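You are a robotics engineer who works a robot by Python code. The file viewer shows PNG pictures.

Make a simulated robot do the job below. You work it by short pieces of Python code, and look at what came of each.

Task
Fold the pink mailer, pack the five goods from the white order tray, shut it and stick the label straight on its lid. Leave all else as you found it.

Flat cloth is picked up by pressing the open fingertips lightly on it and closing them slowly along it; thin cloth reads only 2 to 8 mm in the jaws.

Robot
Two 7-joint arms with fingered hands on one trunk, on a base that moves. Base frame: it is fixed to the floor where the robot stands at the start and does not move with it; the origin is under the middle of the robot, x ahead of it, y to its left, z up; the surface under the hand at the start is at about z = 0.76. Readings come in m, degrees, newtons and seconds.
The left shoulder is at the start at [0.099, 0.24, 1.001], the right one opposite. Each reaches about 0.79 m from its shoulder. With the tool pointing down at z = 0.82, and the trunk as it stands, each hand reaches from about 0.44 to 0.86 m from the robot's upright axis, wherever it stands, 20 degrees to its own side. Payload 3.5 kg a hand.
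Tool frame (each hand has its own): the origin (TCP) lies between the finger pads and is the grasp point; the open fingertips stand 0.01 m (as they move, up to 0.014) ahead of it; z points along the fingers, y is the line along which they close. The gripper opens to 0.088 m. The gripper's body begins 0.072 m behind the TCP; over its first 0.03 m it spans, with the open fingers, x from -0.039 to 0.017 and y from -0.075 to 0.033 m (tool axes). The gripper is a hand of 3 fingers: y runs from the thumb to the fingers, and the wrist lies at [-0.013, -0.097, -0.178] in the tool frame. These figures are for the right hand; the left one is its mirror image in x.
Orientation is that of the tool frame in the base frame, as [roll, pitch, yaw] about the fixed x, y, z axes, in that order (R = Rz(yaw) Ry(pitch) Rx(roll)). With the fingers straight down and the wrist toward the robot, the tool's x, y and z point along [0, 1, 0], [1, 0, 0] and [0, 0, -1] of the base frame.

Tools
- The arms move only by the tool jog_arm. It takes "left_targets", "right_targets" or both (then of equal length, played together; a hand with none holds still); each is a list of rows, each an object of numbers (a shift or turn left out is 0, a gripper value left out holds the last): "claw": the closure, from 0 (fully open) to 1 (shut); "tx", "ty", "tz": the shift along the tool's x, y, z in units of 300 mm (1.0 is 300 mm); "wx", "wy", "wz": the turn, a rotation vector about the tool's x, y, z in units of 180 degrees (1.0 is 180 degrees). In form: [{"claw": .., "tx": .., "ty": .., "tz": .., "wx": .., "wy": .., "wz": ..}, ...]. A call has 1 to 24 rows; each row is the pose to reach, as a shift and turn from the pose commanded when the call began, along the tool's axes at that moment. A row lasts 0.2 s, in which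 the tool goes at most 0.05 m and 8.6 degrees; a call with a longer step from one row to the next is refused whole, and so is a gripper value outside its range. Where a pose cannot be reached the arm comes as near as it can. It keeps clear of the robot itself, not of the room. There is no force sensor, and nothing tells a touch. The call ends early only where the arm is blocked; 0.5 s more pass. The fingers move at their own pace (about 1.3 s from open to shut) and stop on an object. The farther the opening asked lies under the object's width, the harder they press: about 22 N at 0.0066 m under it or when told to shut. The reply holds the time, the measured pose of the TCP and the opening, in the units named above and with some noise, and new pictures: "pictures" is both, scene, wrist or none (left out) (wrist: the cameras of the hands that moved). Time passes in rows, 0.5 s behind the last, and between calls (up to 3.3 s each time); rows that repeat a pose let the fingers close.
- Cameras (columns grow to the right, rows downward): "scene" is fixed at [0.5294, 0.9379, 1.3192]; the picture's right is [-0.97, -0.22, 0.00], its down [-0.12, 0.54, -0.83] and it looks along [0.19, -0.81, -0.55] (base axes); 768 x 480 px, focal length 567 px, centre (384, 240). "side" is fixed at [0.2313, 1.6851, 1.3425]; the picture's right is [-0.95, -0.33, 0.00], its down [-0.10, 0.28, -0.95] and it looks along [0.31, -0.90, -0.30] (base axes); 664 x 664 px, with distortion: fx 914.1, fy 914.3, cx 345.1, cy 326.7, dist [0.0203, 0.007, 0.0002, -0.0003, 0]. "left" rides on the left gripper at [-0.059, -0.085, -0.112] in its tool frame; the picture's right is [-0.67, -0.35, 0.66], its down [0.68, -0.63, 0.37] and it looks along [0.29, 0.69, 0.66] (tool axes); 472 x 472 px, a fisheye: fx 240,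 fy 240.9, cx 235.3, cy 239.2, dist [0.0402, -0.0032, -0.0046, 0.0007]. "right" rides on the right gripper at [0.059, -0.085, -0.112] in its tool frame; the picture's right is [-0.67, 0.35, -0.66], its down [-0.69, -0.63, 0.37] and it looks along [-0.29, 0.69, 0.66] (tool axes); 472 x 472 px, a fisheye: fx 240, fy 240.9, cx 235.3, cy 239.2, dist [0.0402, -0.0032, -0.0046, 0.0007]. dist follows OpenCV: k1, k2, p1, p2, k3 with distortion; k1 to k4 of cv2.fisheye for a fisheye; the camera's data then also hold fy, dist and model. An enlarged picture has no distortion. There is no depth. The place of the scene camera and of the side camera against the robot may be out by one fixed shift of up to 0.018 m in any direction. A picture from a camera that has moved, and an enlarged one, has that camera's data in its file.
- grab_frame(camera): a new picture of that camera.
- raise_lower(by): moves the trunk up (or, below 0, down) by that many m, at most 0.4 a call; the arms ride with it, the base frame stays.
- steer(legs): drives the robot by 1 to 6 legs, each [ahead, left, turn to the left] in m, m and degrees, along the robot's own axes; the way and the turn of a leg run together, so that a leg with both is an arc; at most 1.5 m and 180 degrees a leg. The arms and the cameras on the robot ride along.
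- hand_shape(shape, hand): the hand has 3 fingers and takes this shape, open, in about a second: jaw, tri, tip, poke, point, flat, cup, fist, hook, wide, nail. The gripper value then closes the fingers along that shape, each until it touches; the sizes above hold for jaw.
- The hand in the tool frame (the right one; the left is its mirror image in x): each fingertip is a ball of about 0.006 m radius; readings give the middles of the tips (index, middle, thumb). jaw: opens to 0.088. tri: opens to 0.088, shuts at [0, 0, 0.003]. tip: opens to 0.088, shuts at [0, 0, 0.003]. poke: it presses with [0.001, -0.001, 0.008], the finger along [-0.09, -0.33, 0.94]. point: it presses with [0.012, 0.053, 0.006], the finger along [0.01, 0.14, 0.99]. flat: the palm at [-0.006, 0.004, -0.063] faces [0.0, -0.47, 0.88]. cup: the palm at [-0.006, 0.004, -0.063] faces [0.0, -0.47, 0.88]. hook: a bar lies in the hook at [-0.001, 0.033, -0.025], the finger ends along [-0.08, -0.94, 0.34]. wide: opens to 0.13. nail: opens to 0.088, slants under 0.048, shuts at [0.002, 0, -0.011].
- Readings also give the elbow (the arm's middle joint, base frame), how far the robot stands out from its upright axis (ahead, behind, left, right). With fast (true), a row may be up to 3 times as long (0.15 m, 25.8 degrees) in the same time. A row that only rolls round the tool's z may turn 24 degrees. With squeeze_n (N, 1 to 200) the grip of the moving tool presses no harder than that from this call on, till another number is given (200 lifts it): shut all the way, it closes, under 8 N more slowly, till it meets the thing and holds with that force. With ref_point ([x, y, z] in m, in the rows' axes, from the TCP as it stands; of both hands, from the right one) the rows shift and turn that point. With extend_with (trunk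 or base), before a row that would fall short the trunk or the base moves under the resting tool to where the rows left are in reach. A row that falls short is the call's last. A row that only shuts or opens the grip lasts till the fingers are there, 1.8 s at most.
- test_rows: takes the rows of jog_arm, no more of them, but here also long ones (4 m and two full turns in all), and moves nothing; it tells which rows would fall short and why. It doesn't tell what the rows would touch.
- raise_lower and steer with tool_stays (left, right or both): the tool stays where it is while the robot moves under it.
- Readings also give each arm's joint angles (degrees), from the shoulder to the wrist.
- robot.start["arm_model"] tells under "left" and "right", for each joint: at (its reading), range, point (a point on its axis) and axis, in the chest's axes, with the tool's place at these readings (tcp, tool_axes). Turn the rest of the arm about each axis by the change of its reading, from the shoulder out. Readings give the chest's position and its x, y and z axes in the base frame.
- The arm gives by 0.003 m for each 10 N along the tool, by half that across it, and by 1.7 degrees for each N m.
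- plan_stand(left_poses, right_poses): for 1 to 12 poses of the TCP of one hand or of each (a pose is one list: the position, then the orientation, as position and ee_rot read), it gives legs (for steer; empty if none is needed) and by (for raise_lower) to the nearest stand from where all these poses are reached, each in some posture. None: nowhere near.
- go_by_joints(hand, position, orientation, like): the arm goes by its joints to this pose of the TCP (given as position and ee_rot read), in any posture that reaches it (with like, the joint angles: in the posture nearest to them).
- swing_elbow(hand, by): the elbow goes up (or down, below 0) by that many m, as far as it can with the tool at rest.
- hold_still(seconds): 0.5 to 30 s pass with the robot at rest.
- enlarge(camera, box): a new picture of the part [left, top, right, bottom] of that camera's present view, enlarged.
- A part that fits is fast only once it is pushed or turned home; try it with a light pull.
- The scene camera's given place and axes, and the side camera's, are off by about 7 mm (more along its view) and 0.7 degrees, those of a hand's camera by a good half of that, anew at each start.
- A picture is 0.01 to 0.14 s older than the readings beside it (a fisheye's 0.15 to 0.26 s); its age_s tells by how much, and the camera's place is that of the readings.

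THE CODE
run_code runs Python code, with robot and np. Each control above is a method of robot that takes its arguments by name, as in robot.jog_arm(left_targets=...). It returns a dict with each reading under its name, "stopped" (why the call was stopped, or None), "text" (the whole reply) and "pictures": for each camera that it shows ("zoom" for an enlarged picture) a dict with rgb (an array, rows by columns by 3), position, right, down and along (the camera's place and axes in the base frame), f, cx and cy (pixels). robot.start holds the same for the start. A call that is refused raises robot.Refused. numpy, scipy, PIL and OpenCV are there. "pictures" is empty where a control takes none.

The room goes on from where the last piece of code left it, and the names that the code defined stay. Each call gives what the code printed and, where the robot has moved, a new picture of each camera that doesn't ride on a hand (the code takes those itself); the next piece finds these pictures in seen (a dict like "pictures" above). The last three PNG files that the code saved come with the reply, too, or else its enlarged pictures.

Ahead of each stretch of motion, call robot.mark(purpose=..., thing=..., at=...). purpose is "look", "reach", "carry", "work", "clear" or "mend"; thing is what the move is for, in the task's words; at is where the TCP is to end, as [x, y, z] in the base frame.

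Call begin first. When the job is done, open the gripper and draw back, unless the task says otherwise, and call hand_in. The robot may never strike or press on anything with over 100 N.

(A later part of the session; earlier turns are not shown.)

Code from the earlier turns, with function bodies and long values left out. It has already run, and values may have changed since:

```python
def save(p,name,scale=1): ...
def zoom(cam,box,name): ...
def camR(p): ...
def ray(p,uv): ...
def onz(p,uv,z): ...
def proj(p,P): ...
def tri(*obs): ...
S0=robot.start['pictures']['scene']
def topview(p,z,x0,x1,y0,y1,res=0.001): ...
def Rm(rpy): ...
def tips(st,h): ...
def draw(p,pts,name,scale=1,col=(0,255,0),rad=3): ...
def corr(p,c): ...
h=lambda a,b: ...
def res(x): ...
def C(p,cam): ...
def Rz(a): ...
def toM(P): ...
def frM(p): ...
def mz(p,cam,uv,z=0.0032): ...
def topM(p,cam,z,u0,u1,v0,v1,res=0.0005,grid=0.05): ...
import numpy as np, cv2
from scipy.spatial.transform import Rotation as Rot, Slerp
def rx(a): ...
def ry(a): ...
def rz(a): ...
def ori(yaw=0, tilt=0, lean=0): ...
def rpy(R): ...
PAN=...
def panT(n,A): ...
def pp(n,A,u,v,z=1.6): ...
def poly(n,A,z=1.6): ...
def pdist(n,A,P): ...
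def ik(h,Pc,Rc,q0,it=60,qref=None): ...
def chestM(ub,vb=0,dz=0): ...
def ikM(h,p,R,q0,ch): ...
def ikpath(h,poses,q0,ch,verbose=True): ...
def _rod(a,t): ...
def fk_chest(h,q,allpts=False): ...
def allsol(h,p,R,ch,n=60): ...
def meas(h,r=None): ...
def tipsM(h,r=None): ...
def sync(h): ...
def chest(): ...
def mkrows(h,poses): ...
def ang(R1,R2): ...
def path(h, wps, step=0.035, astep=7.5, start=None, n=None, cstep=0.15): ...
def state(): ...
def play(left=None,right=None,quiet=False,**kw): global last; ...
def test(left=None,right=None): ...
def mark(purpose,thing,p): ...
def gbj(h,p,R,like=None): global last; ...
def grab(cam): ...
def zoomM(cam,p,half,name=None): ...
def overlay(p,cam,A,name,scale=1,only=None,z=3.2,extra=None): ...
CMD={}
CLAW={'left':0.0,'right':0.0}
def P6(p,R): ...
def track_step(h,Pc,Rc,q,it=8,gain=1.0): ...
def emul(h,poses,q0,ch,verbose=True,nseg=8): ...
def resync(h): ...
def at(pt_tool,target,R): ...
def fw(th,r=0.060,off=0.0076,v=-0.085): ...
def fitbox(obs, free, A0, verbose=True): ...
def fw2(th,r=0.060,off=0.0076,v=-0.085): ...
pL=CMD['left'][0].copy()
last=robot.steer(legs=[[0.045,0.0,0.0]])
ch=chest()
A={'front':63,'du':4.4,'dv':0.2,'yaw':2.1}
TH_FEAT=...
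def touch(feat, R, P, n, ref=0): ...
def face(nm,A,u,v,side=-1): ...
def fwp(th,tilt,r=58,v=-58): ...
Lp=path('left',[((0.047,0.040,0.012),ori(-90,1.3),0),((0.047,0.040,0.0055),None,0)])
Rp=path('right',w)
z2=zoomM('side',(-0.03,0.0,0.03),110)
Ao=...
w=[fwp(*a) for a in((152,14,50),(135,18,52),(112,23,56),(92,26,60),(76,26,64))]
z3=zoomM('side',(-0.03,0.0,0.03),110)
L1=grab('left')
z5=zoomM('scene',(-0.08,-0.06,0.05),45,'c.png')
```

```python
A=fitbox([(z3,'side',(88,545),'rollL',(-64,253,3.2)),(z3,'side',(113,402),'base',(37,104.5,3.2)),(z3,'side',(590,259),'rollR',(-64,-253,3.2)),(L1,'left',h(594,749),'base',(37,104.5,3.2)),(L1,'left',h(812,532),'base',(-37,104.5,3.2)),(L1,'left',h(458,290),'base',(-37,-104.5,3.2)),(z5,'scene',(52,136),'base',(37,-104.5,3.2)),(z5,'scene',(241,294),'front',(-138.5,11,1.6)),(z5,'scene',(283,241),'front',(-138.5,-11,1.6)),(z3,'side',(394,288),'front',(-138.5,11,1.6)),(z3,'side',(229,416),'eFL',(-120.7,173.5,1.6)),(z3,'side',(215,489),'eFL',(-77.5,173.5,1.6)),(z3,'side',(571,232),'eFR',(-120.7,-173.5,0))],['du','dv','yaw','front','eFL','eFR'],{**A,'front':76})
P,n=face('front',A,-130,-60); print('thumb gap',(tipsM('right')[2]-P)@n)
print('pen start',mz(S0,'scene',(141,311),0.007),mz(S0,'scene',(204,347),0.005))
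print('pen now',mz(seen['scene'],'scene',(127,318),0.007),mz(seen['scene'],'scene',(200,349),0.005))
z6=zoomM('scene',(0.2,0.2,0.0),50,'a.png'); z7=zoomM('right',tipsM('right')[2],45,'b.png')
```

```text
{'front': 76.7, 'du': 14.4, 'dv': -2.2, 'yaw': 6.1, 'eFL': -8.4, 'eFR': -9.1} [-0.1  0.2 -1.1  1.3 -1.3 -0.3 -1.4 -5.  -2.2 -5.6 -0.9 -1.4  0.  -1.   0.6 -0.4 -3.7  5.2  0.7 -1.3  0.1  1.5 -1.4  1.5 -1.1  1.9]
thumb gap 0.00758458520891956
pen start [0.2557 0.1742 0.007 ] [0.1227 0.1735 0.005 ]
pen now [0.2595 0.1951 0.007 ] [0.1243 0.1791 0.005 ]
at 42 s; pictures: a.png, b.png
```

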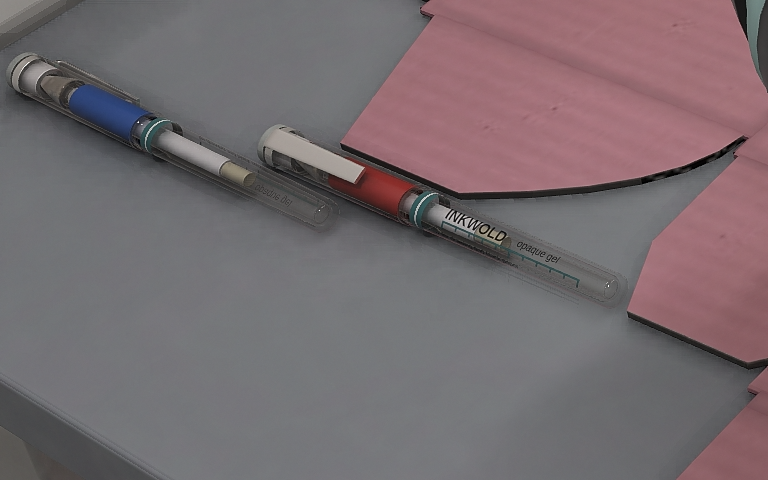

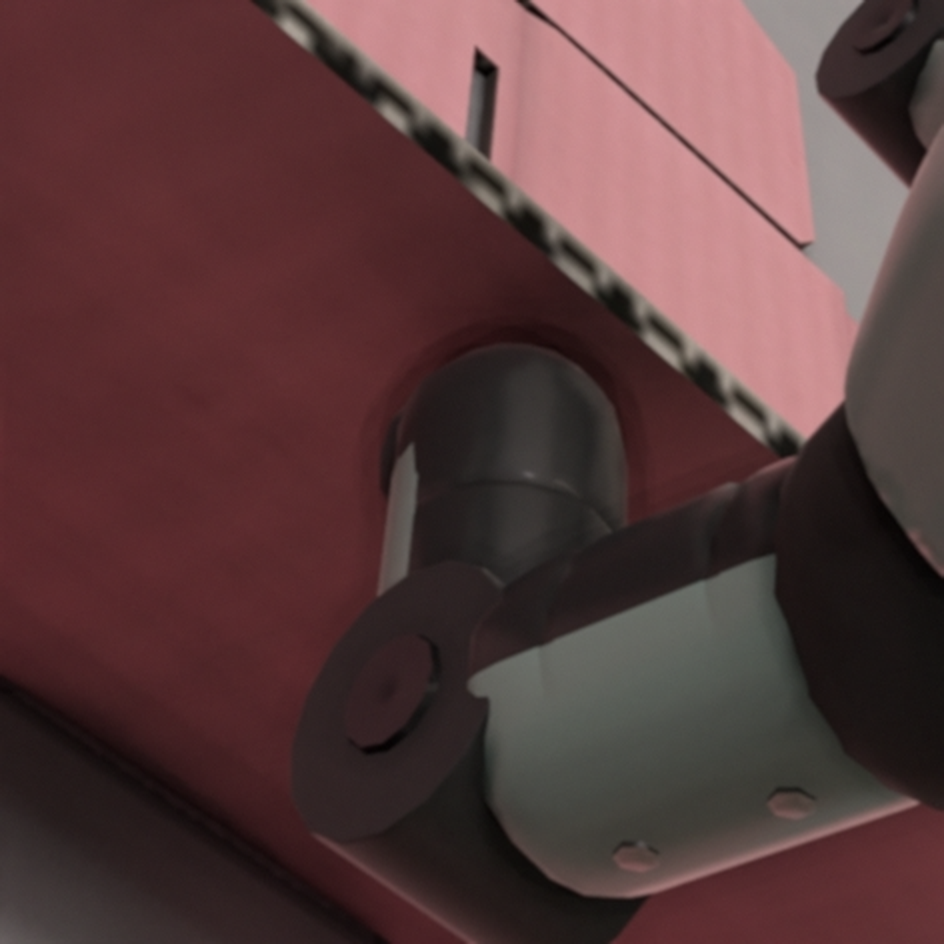

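```python
lib3=r'''
def _rotx(P,c,a):
    a=np.radians(a); P=np.array(P,float)-c; return np.stack([P[:,0],P[:,1]*np.cos(a)-P[:,2]*np.sin(a),P[:,1]*np.sin(a)+P[:,2]*np.cos(a)],1)+c
JAW={'ix':np.array([(9,25,-64),(7,48,-33),(6,52,-12),(5,49,2.)]),'mid':np.array([(-11,28,-69),(-10,53,-36),(-9.5,54.5,-10.4),(-9,50,3.)]),'th':np.array([(2,-25,-78),(3,-35,-44),(1,-44,-17),(0,-50,1.)])}
JAWC={'ix':_rotx(JAW['ix'],JAW['ix'][0],36),'mid':_rotx(JAW['mid'],JAW['mid'][0],33.6),'th':_rotx(JAW['th'],JAW['th'][0],-30)}
NAIL={'ix':np.array([(8,25,-64),(4,48,-33),(2,41,-15.6),(0,27.5,-9.8)]),'mid':np.array([(-11,28,-69),(-8,28.6,-25),(-8,3,-25),(-8,-3,-39.)]),'th':np.array([(2,-25,-78),(3,-39,-46),(0,-47,-16),(0,-28,-11.5)])}
def digits(claw,shape='jaw'):
    if shape=='nail': return NAIL
    return {k:JAW[k]+(JAWC[k]-JAW[k])*claw+np.outer([0,0.4,0.8,1],[0,0,4*claw*(1-claw)*BULGE]) for k in JAW}
BULGE=0.0
def handpts(h,claw,shape='jaw'):
    D=digits(claw,shape); out=[]
    def cap(n,a,b,r,k=4):
        for s in np.linspace(0,1,k): out.append((n,np.array(a,float)+s*(np.array(b,float)-np.array(a,float)),r))
    for k in('ix','mid'):
        cap(k+'_prox',D[k][0],D[k][1],7.5,5); cap(k+'_midl',D[k][1],D[k][2],7.2,3); cap(k+'_tip',D[k][2]*0.5+D[k][3]*0.5,D[k][3],6,2)
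    cap('thenar',D['th'][0],D['th'][1]*0.75+D['th'][0]*0.25,13,3); cap('th_prox',D['th'][1],D['th'][2],8,4); cap('th_tip',D['th'][2]*0.5+D['th'][3]*0.5,D['th'][3],6.3,2)
    for x in(-9,5): cap('palm',(x,18,-72),(x-4,-35,-103),13,5)
    ax=np.array([0,0.604,0.797]); e2=np.array([0,0.797,-0.604]); e1=np.array([1.,0,0])
    for d in(0,15):
        for t in np.arange(0,360,30): out.append(('flange',np.array([-13,-50,-115.])-ax*d+26*(e1*np.cos(np.radians(t))+e2*np.sin(np.radians(t))),8))
    cap('wrist',(-13,-80,-155),(-13,-97,-178),45,2)
    cap('cam',(62,-90,-118),(64,-96,-124),20,2); cap('camarm',(20,-65,-125),(60,-92,-122),7,3)
    P=np.array([o[1] for o in out])/1000
    if h=='left': P[:,0]*=-1
    return [o[0] for o in out],P,np.array([o[2] for o in out])/1000
def handw(h,pose,shape='jaw'):
    n,P,r=handpts(h,pose[2] if len(pose)>2 and pose[2] is not None else 0,shape); return n,np.array(pose[0])+P@pose[1].T,r
def tabledist(P):
    ue=-0.1305-0.038*P[:,1]; du=np.maximum(0,ue-P[:,0]); dz=np.maximum(0,P[:,2]); return np.where((du==0)&(dz==0),P[:,2],np.hypot(du,dz))
def clear(h,pose,A,shape='jaw',thr=0.004,other=None,oshape='jaw'):
    n,P,r=handw(h,pose,shape); res={}
    for pn in list(PAN)+['table']:
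        d=(tabledist(P) if pn=='table' else pdist(pn,A,P))-r
        for i in np.where(d<thr)[0]:
            k=n[i]+'/'+pn; res[k]=min(res.get(k,99),round(d[i]*1000))
    if other is not None:
        n2,P2,r2=handw('left' if h=='right' else 'right',other,oshape); D=np.linalg.norm(P[:,None]-P2[None],axis=2)-r[:,None]-r2[None]
        i,j=np.unravel_index(D.argmin(),D.shape)
        if D[i,j]<0.02: res[n[i]+'/o.'+n2[j]]=round(D[i,j]*1000)
    return res
def render(A,hands,views,name,size=520):
    ims=[]
    for eye,tg,f in views:
        eye=np.array(eye,float); al=np.array(tg)-eye; al/=np.linalg.norm(al); rt=np.cross(al,[0,0,1.]); rt/=np.linalg.norm(rt); dn=np.cross(al,rt)
        cam=dict(position=eye,right=rt,down=dn,along=al,f=f,cx=size/2,cy=size/2); im=np.full((size,size,3),255,np.uint8); items=[]
        e=np.array([[-0.1305-0.038*v,v,0] for v in(-0.4,0.29)]); cv2.polylines(im,[proj(cam,e).astype(np.int32)],False,(120,120,120),2)
        zb=np.full((size,size),9.)
        for pn in PAN:
            Q=poly(pn,A); uv=proj(cam,Q); m=np.zeros((size,size),np.uint8); cv2.fillPoly(m,[uv.astype(np.int32)],1); cv2.polylines(m,[uv.astype(np.int32)],True,2,1)
            nn=panT(pn,A)[0][:,2]; yy,xx=np.nonzero(m); d=al+np.outer((xx-size/2)/f,rt)+np.outer((yy-size/2)/f,dn); t=((Q[0]-eye)@nn)/(d@nn+1e-9); k=(t<zb[yy,xx])&(t>0)
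            zb[yy[k],xx[k]]=t[k]; col=np.array([230,140,160])*(0.6+0.4*abs(nn@al)); im[yy[k],xx[k]]=np.where(m[yy[k],xx[k],None]==2,0,col)
        for h,pose,shape in hands:
            n,P,r=handw(h,pose,shape)
            for p,rr,nm in zip(P,r,n):
                z=(p-eye)@al; c=proj(cam,p)[0]; rp=rr*f/z; yy,xx=np.mgrid[max(0,int(c[1]-rp)):min(size,max(0,int(c[1]+rp)+1)),max(0,int(c[0]-rp)):min(size,max(0,int(c[0]+rp)+1))]
                q=1-((xx-c[0])**2+(yy-c[1])**2)/rp**2; k=q>0; yy,xx,q=yy[k],xx[k],np.sqrt(q[k]); t=z-rr*q; k=t<zb[yy,xx]; zb[yy[k],xx[k]]=t[k]
                col=np.array([60,60,60] if 'cam' in nm else [100,200,170] if h=='right' else [110,150,230]); im[yy[k],xx[k]]=col*(0.5+0.5*q[k,None])
        ims.append(im)
    im=np.hstack(ims)
    if name: save(im,name)
    return im
'''
exec(lib3)
print({k:np.round(v) for k,v in JAWC.items()})
def spat(ah,beta,yaw=0,s=-1):
    # hand at the notch of the back wall; s=-1 right side
    a=np.radians(ah); rh=np.array([np.cos(a),0,np.sin(a)]); y=np.array([np.sin(a),0,-np.cos(a)]); z=np.array([0,-s,0.])*np.cos(np.radians(beta))-rh*np.sin(np.radians(beta))
    return rz(yaw)@np.array([np.cross(y,z),y,z]).T
def fingfeat(claw):
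    D=digits(claw); return [(D['mid'][3]/1000,0.006),(D['ix'][3]/1000,0.006)]
A2={'du':-72,'dv':0,'yaw':2.2,'front':76,'eFL':-8,'eFR':-8}
def backpose(al,ah,beta,claw,r=60,v=-99,AA=None):
    AA=AA or A2; R=spat(ah,beta,AA['yaw']); P,n=face('back',{**AA,'back':al},70+r,v); return (touch(fingfeat(claw),R,P,n),R,claw)
Lh=(pp('base',A2,-22,-35,12),ori(-15,5),0.98)
plan=[(18,20,20,0),(35,35,20,0),(60,55,25,0.1),(90,75,30,0.25),(110,88,33,0.4),(130,100,35,0.5),(140,105,35,0.5)]
for a in plan:
    ps=backpose(*a); AA={**A2,'back':a[0]}; print(a,np.round(ps[0],3),clear('right',ps,AA,other=Lh),'| L',clear('left',Lh,AA))
V=[((0.0,-0.9,0.35),(-0.03,-0.05,0.07),1100),((0.8,-0.3,0.5),(-0.03,-0.05,0.07),1100),((-0.9,-0.1,0.6),(-0.03,-0.05,0.07),1100)]
ims=[render({**A2,'back':a[0]},[('right',backpose(*a),'jaw'),('left',Lh,'jaw')],V,None) for a in(plan[0],plan[5])]; save(np.vstack(ims),'a.png')
ch=chest()
q,o=emul('right',[((-0.03,-0.12,0.13),ori(20,15)),backpose(90,75,30,0,60,-190),backpose(50,45,20,0,70,-180)]+[backpose(*a) for a in plan],last['right_joint angles'],ch)
```

```text
{'ix': array([[  9.,  25., -64.],
       [  7.,  25., -25.],
       [  6.,  16.,  -6.],
       [  5.,   6.,   4.]]), 'mid': array([[-11.,  28., -69.],
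       [-10.,  31., -28.],
       [-10.,  18.,  -6.],
       [ -9.,   6.,   3.]]), 'th': array([[  2., -25., -78.],
       [  3., -17., -44.],
       [  1., -11., -16.],
       [  0.,  -7.,   3.]])}
(18, 20, 20, 0) [ 0.053 -0.094  0.062] {'ix_tip/back': 1, 'mid_tip/back': 1, 'ix_tip/lid': 0, 'mid_prox/eBR': 4, 'mid_tip/eBR': 4, 'ix_prox/wingR': -5, 'ix_midl/wingR': -3, 'ix_tip/wingR': 1, 'mid_midl/table': 1} | L {'ix_tip/base': 0, 'mid_tip/base': 0, 'th_tip/base': -1, 'ix_tip/table': 3, 'mid_tip/table': 4, 'th_tip/table': 2}
(35, 35, 20, 0) [ 0.035 -0.095  0.075] {'ix_tip/back': 1, 'mid_tip/back': 1, 'ix_tip/lid': 0, 'mid_prox/eBR': 4, 'mid_midl/eBR': 4, 'mid_tip/eBR': 3, 'ix_prox/wingR': -6, 'ix_midl/wingR': -2, 'ix_tip/wingR': 2} | L {'ix_tip/base': 0, 'mid_tip/base': 0, 'th_tip/base': -1, 'ix_tip/table': 3, 'mid_tip/table': 4, 'th_tip/table': 2}
(60, 55, 25, 0.1) [ 0.006 -0.095  0.084] {'ix_tip/back': 1, 'mid_tip/back': 0, 'ix_tip/lid': 0, 'mid_tip/eBR': 3, 'ix_prox/wingR': -7, 'ix_midl/wingR': 1, 'ix_tip/wingR': 2} | L {'ix_tip/base': 0, 'mid_tip/base': 0, 'th_tip/base': -1, 'ix_tip/table': 3, 'mid_tip/table': 4, 'th_tip/table': 2}
(90, 75, 30, 0.25) [-0.026 -0.095  0.081] {'ix_tip/back': 3, 'mid_tip/back': 0, 'ix_tip/lid': 2, 'ix_prox/wingR': -2, 'palm/wingR': -6} | L {'ix_tip/base': 0, 'mid_tip/base': 0, 'th_tip/base': -1, 'ix_tip/table': 3, 'mid_tip/table': 4, 'th_tip/table': 2}
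(110, 88, 33, 0.4) [-0.044 -0.096  0.071] {'ix_tip/back': 4, 'mid_tip/back': 0, 'ix_tip/lid': 4, 'palm/wingR': -7} | L {'ix_tip/base': 0, 'mid_tip/base': 0, 'th_tip/base': -1, 'ix_tip/table': 3, 'mid_tip/table': 4, 'th_tip/table': 2}
(130, 100, 35, 0.5) [-0.06  -0.096  0.057] {'mid_tip/back': 0, 'thenar/wingR': -4, 'palm/wingR': -4} | L {'ix_tip/base': 0, 'mid_tip/base': 0, 'th_tip/base': -1, 'ix_prox/lid': 0, 'mid_prox/lid': -8, 'palm/lid': -8, 'flange/lid': -1, 'wrist/lid': -1, 'flange/tuck': 0, 'wrist/tuck': -12, 'ix_tip/table': 3, 'mid_tip/table': 4, 'th_tip/table': 2}
(140, 105, 35, 0.5) [-0.069 -0.096  0.048] {'mid_tip/back': 0, 'thenar/wingR': -10, 'palm/wingR': 0} | L {'ix_tip/base': 0, 'mid_tip/base': 0, 'th_tip/base': -1, 'mid_prox/back': 1, 'mid_midl/back': 1, 'ix_prox/lid': -6, 'mid_prox/lid': -7, 'mid_midl/lid': 0, 'thenar/lid': -1, 'palm/lid': -13, 'flange/lid': -6, 'wrist/lid': -13, 'flange/tuck': -6, 'wrist/tuck': -40, 'camarm/tuck': 2, 'ix_tip/table': 3, 'mid_tip/table': 4, 'th_tip/table': 2}
     [-0.03 -0.12  0.13] err 0.000 marg 19 [ 35.  39. -33. 125.  45. -89.  66.] elbow [-0.3  -0.41  0.17]
     [-0.033 -0.187  0.084] err 0.000 marg 20 [ 21.  48. -19. 101. 100. -55.  55.] elbow [-0.37 -0.46  0.18]
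     [ 0.027 -0.176  0.092] err 0.000 marg 45 [ 40.  44. -27.  76. 119. -75.  78.] elbow [-0.28 -0.43  0.21]
     [ 0.053 -0.094  0.062] err 0.000 marg 44 [ 56.  26. -28.  46. 120. -96.  96.] elbow [-0.21 -0.32  0.22]
     [ 0.035 -0.095  0.075] err 0.000 marg 46 [ 45.  29. -23.  69. 109. -86.  93.] elbow [-0.25 -0.35  0.18]
     [ 0.006 -0.095  0.084] err 0.000 marg 53 [ 36.  35. -24.  88.  97. -71.  81.] elbow [-0.29 -0.39  0.17]
     [-0.026 -0.095  0.081] err 0.000 marg 41 [ 27.  39. -27. 103.  81. -54.  70.] elbow [-0.33 -0.42  0.16]
     [-0.044 -0.096  0.071] err 0.000 marg 36 [ 22.  41. -30. 108.  68. -40.  63.] elbow [-0.36 -0.43  0.15]
     [-0.06  -0.096  0.057] err 0.000 marg 34 [ 16.  41. -32. 110.  56. -26.  54.] elbow [-0.39 -0.43  0.14]
     [-0.069 -0.096  0.048] err 0.000 marg 34 [ 14.  42. -34. 109.  50. -17.  50.] elbow [-0.4  -0.43  0.14]
at 42 s; pictures: a.png
```

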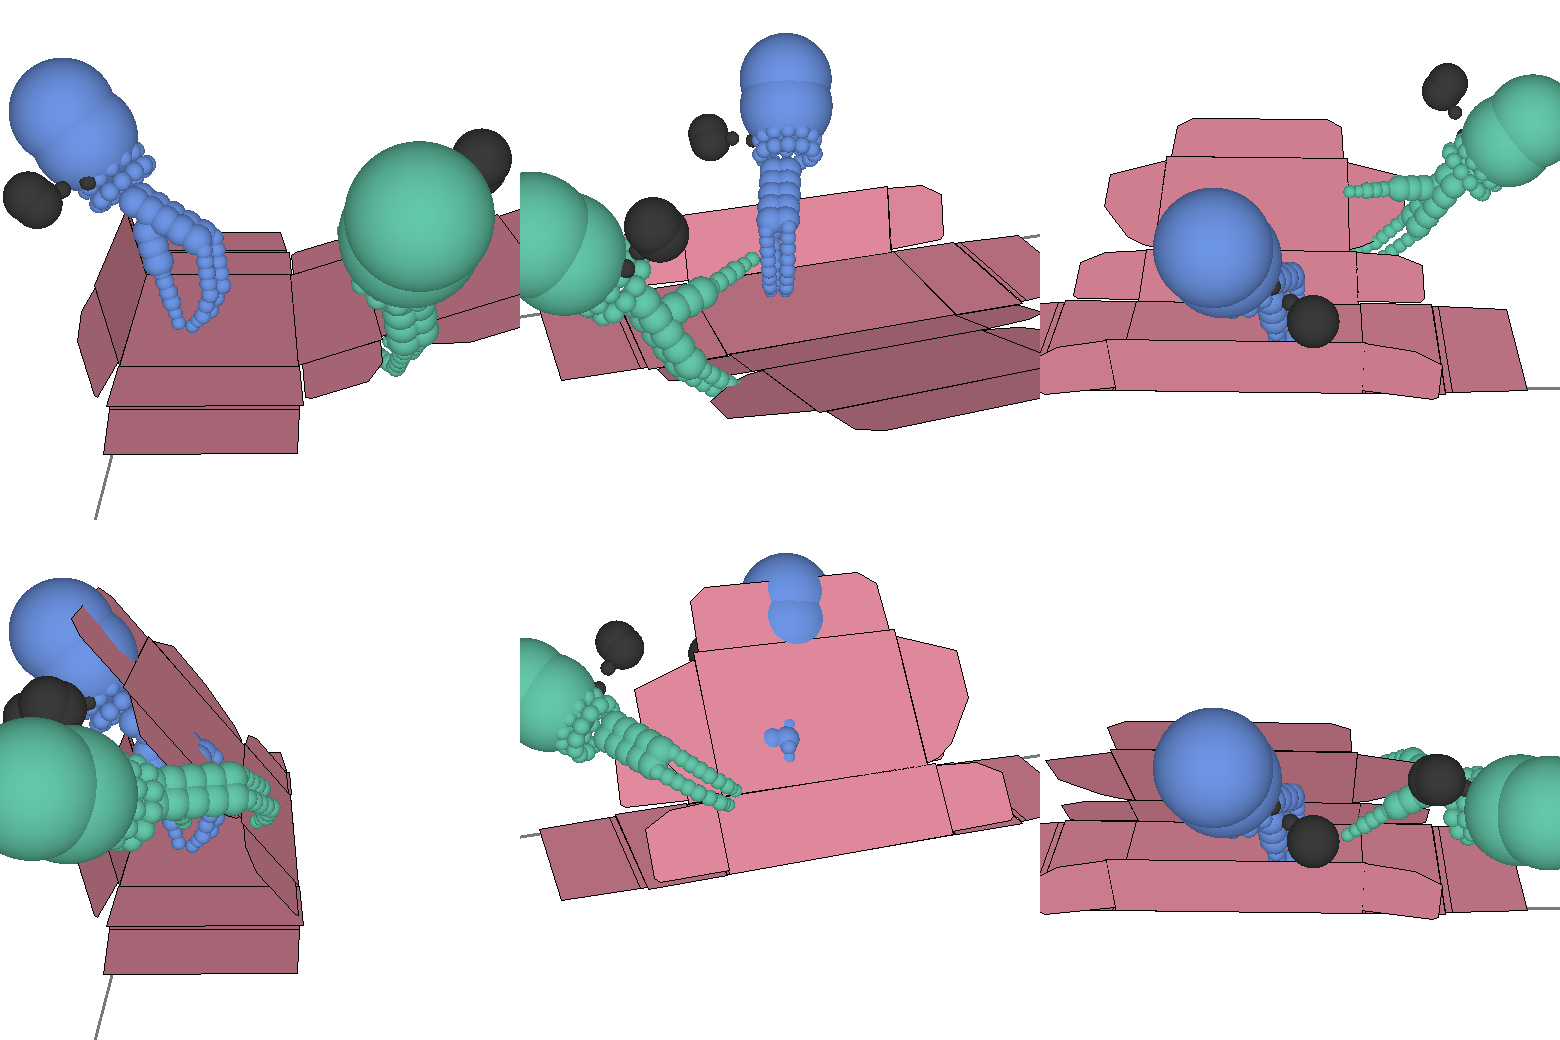

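```python
mark('clear','front wall of the pink mailer',CMD['right'][0])
last=robot.hand_shape(shape='jaw',hand='right'); CLAW['right']=0.0; state()
z5=zoomM('scene',(-0.08,-0.06,0.05),45,'c.png')
L1=grab('left'); overlay(L1,'left',A,'b.png',2)
def spline(h,wps,n=None,step=0.04,astep=7.8,start=None,ease=True):
    # smooth path through waypoints (p,R,claw), evenly paced
    from scipy.interpolate import PchipInterpolator
    from scipy.spatial.transform import RotationSpline
    s0=start if start is not None else (*CMD[h],CLAW[h]); W=[s0]
    for w in wps: W.append((np.array(w[0],float) if w[0] is not None else W[-1][0],w[1] if w[1] is not None else W[-1][1],w[2] if len(w)>2 and w[2] is not None else W[-1][2]))
    d=[max(np.linalg.norm(b[0]-a[0])/step,ang(a[1],b[1])/astep,abs(b[2]-a[2])/0.15,0.3) for a,b in zip(W[:-1],W[1:])]; t=np.r_[0,np.cumsum(d)]
    fp=PchipInterpolator(t,np.array([np.r_[w[0],w[2]] for w in W])); sl=Slerp(t,Rot.from_matrix([w[1] for w in W]))
    k=n or int(np.ceil(t[-1]))
    while True:
        ts=np.linspace(0,t[-1],k+1); P=fp(ts); Rs=sl(np.minimum(ts,t[-1])).as_matrix()
        if np.linalg.norm(np.diff(P[:,:3],axis=0),axis=1).max()<0.049 and max(ang(a,b) for a,b in zip(Rs[:-1],Rs[1:]))<8.5: break
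        k+=1
    return [(P[i,:3],Rs[i],float(P[i,3])) for i in range(1,k+1)]
def check(Lp,Rp,A,thr=0.004,shapes=('jaw','jaw')):
    Lp=Lp or [(*CMD['left'],CLAW['left'])]; Rp=Rp or [(*CMD['right'],CLAW['right'])]
    for i in range(max(len(Lp),len(Rp))):
        l=Lp[min(i,len(Lp)-1)]; r=Rp[min(i,len(Rp)-1)]; AA=A[min(i,len(A)-1)] if isinstance(A,list) else A
        a=clear('left',l,AA,shapes[0],thr,r,shapes[1]) if i<len(Lp) or isinstance(A,list) else {}; b=clear('right',r,AA,shapes[1],thr,l,shapes[0]) if i<len(Rp) or isinstance(A,list) else {}
        if a or b: print(i,'L',a,'R',b)
Aq={**A,'front':75}
gp=pp('front',Aq,-70-43,0); RL=ori(6.1,15); up=-RL[:,2]
Lp=spline('left',[((0.045,0.045,0.05),ori(-80,1),0),((-0.02,0.03,0.115),ori(-35,8),0.2),(gp+up*0.05,RL,0.45)])
Rw=spat(35,15,2.2); pw=at((0,0.05,0.002),(0.06,-0.20,0.125),Rw)
Rp=spline('right',[((-0.055,-0.10,0.125),ori(12,26),0),((-0.04,-0.18,0.15),spat(100,45),0),(pw,Rw,0)])
print(len(Lp),len(Rp)); check(Lp,Rp,Aq); r=test(left=Lp,right=Rp)
```

```text
left p [45.5 39.7  9.3] dev [-1.5 -0.3  3.8] rot dev 0.4 w 0.0799 q [59.8, 21.4, -40.1, 54.7, 105.2, -81.2, -43.0] elb [-0.2   0.28  0.22] 
    tips [[39.5, -9.6, 8.7], [54.6, -10.4, 8.4], [45.6, 87.7, 7.0]]
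right p [-42.2 -67.5  62.4] dev [ 0.4 -0.7 -1.1] rot dev 0.3 w 0.0792 q [27.5, 24.2, -49.3, 117.8, 2.9, -90.8, 87.9] elb [-0.34 -0.34  0.11] 
    tips [[1.9, -60.9, 82.5], [1.2, -74.0, 79.2], [-86.5, -69.6, 39.3]]
13 17
every row is in reach
left fingertips at the last pose, as now bent (base frame): [[0.676, 0.32, 0.863], [0.68, 0.333, 0.862], [0.586, 0.348, 0.839]]
right fingertips at the last pose, as now bent (base frame): [[0.699, 0.111, 0.888], [0.687, 0.113, 0.88], [0.64, 0.129, 0.967]]
at 44 s; pictures: scene, side, c.png, b.png
```

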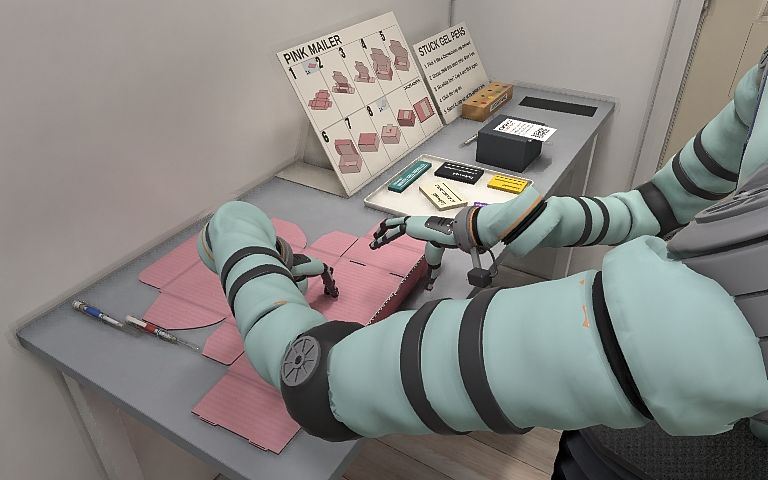

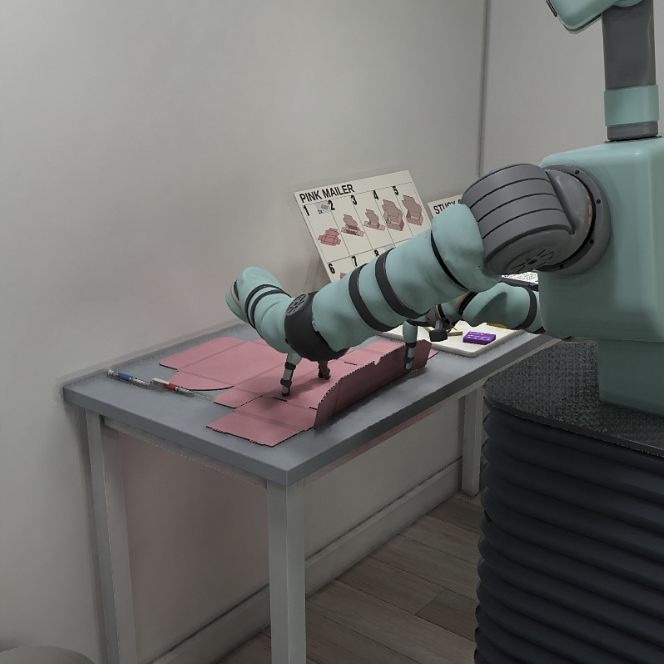

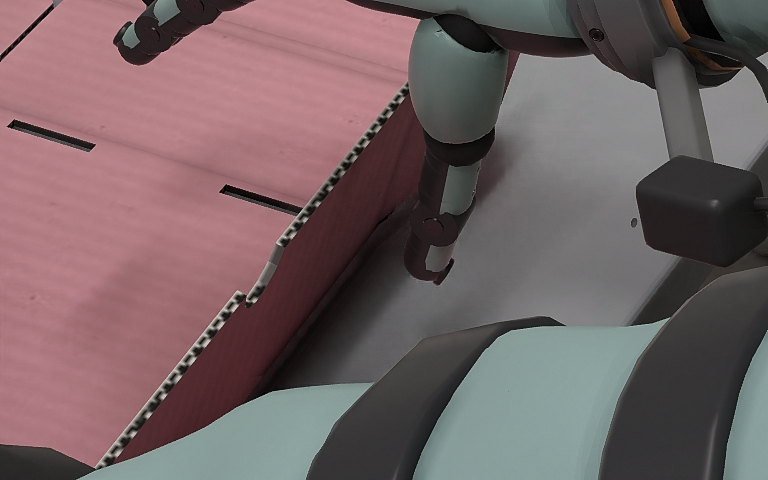

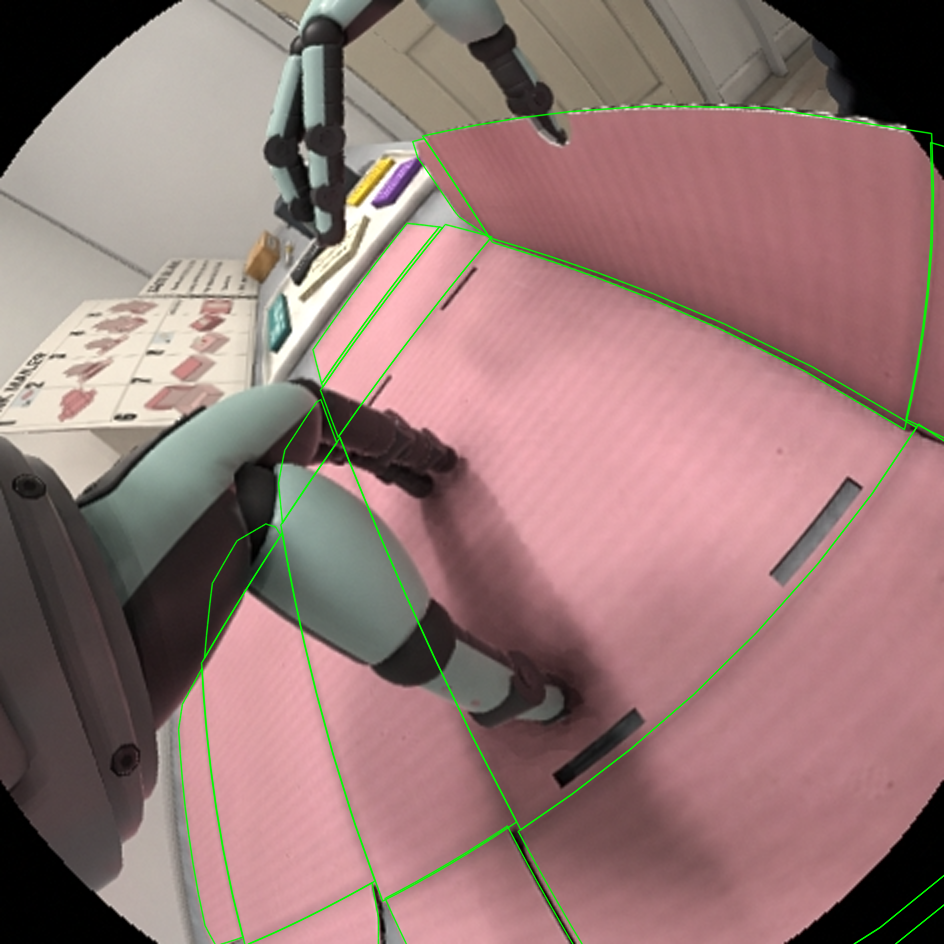

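```python
Aq={**A,'front':76.7}
gp=pp('front',Aq,-70-43,0); RL=ori(6.1,14); up=-RL[:,2]
Lp=spline('left',[((0.045,0.045,0.05),ori(-80,1),0),((-0.02,0.03,0.115),ori(-35,8),0.2),(gp+up*0.055,RL,0.45)])
Lp+=path('left',[(gp,RL,0.6,0.015)],start=Lp[-1])
r=test(left=Lp,right=Rp)
mark('reach','front wall of the pink mailer',gp)
play(left=Lp,right=Rp)
L1=grab('left'); overlay(L1,'left',Aq,'b.png',2); R1=grab('right'); overlay(R1,'right',Aq,'a.png',2)
z3=zoomM('side',gp,60,'c.png')
```

```text
every row is in reach
left fingertips at the last pose, as now bent (base frame): [[0.689, 0.316, 0.814], [0.694, 0.329, 0.813], [0.599, 0.345, 0.791]]
right fingertips at the last pose, as now bent (base frame): [[0.699, 0.111, 0.888], [0.687, 0.113, 0.88], [0.64, 0.129, 0.967]]
left p [-65.9 -11.5  43.7] dev [-0.9 -0.8  0.3] rot dev 0.2 w 0.0361 q [37.1, 12.3, -55.7, 108.1, 20.9, -116.6, 107.7] elb [-0.3   0.25  0.12] 
    tips [[-42.0, -14.1, 45.7], [-43.6, 0.3, 46.7], [-88.4, -14.9, 36.3]]
right p [  31.5 -204.8  162.6] dev [-0.4 -1.8 -3.7] rot dev 0.2 w 0.0824 q [49.4, 59.4, -38.8, 79.9, 137.8, -74.0, 87.7] elb [-0.27 -0.47  0.28] 
    tips [[63.8, -199.9, 124.1], [53.0, -202.4, 116.3], [2.1, -204.7, 203.6]]
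at 51 s; pictures: scene, side, b.png, a.png, c.png
```

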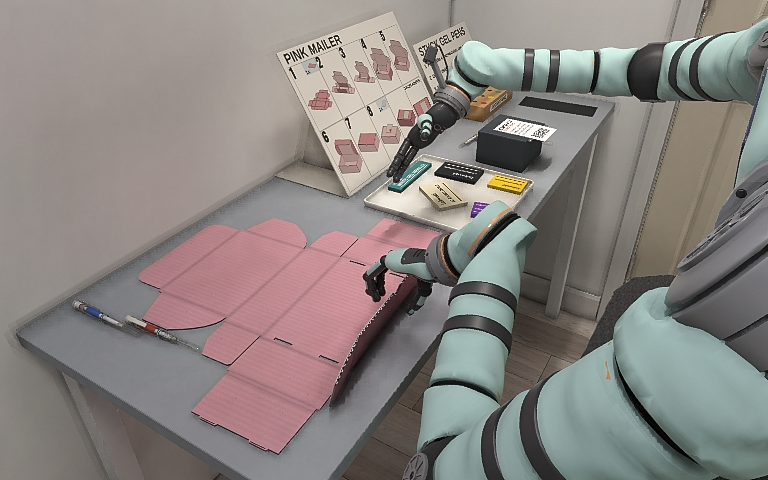

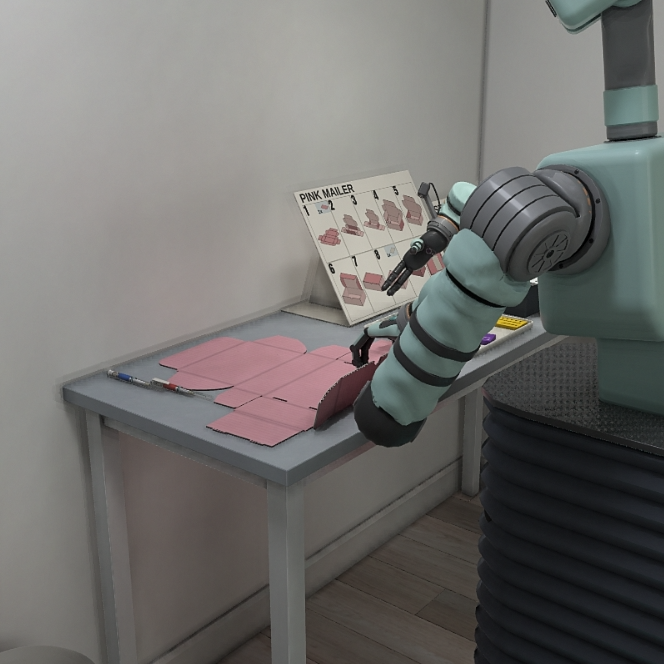

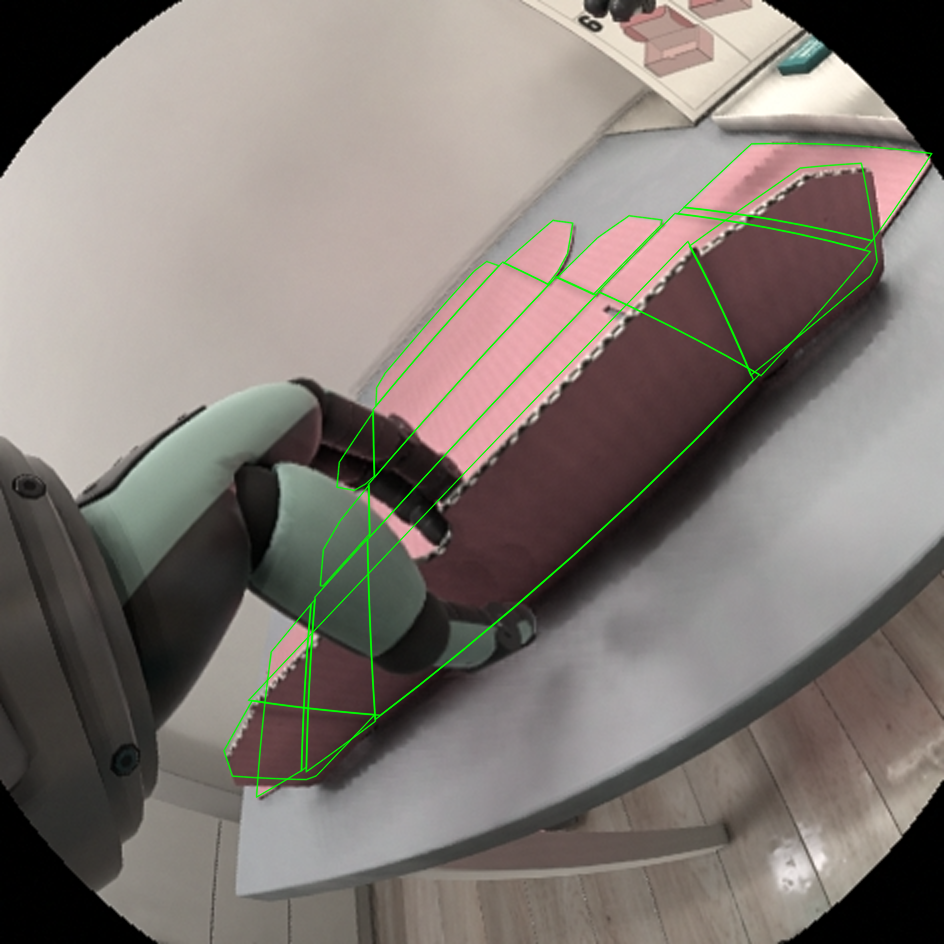

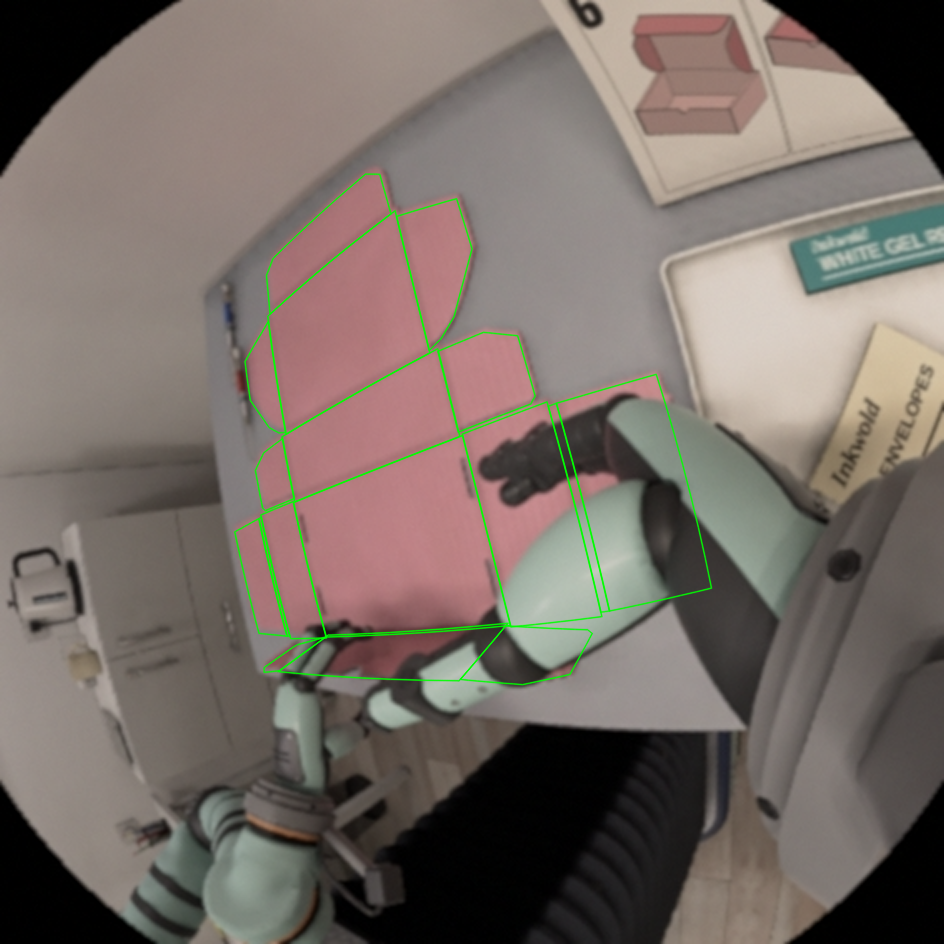

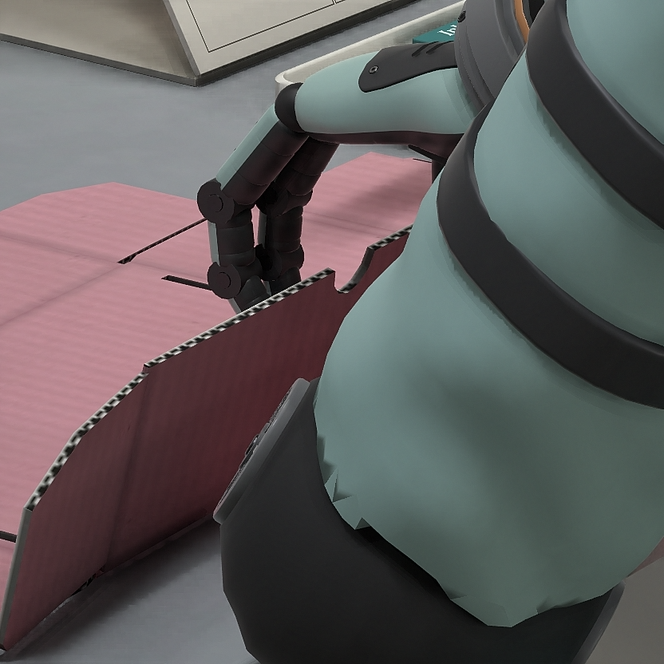

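```python
def Tbox(A):
    R,t=panT('base',A); return R,t/1000
def carry(pose,A0,A1,claw=None):
    R0,t0=Tbox(A0); R1,t1=Tbox(A1); D=R1@R0.T
    return (D@(pose[0]-t0)+t1,D@pose[1],pose[2] if claw is None else claw)
g0=(*CMD['left'],1.0)
def lifted(du,dv,yaw,b): return {**Aq,'du':du,'dv':dv,'yaw':yaw,'pitch':b,'dz':338*np.sin(np.radians(b))}
S1=lifted(10,-3,4.2,2.5); S2=lifted(-20,0,2.4,7); S3=lifted(-78,0,2.2,12)
Lp=[(g0[0],g0[1],1.0)]+spline('left',[carry(g0,Aq,s) for s in(S1,S2,S3)],step=0.016,start=g0)
r=test(left=Lp); print(len(Lp),clear('right',(*CMD['right'],0),S3,thr=0.02),clear('right',(*CMD['right'],0),S2,thr=0.02))
mark('carry','pink mailer blank',Lp[-1][0])
play(left=Lp)
R1=grab('right'); overlay(R1,'right',S3,'a.png',2)
z3=zoomM('side',(0.05,0,0.04),130); overlay(z3,'side',S3,'c.png')
z5=zoomM('scene',(0.05,0,0.04),110); overlay(z5,'scene',S3,'b.png')
```

```text
every row is in reach
left fingertips at the last pose, as now bent (base frame): [[0.591, 0.358, 0.888], [0.596, 0.371, 0.888], [0.548, 0.378, 0.887]]
9 {} {}
left p [-146.8   -3.3  129.6] dev [ 0.3 -0.7  0.2] rot dev 0.2 w 0.0003 q [26.5, -4.2, -43.1, 127.9, 42.6, -156.2, 105.2] elb [-0.35  0.18  0.1 ] 
    tips [[-143.8, -6.5, 128.0], [-145.0, 4.4, 126.6], [-154.3, -4.2, 127.5]]
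right p [  31.6 -204.9  162.5] dev [-0.3 -1.9 -3.8] rot dev 0.2 w 0.0824 q [49.4, 59.4, -38.8, 79.9, 137.8, -74.0, 87.8] elb [-0.26 -0.47  0.28] 
    tips [[63.9, -199.9, 124.0], [53.1, -202.5, 116.2], [2.3, -204.8, 203.5]]
at 55 s; pictures: scene, side, a.png, c.png, b.png
```

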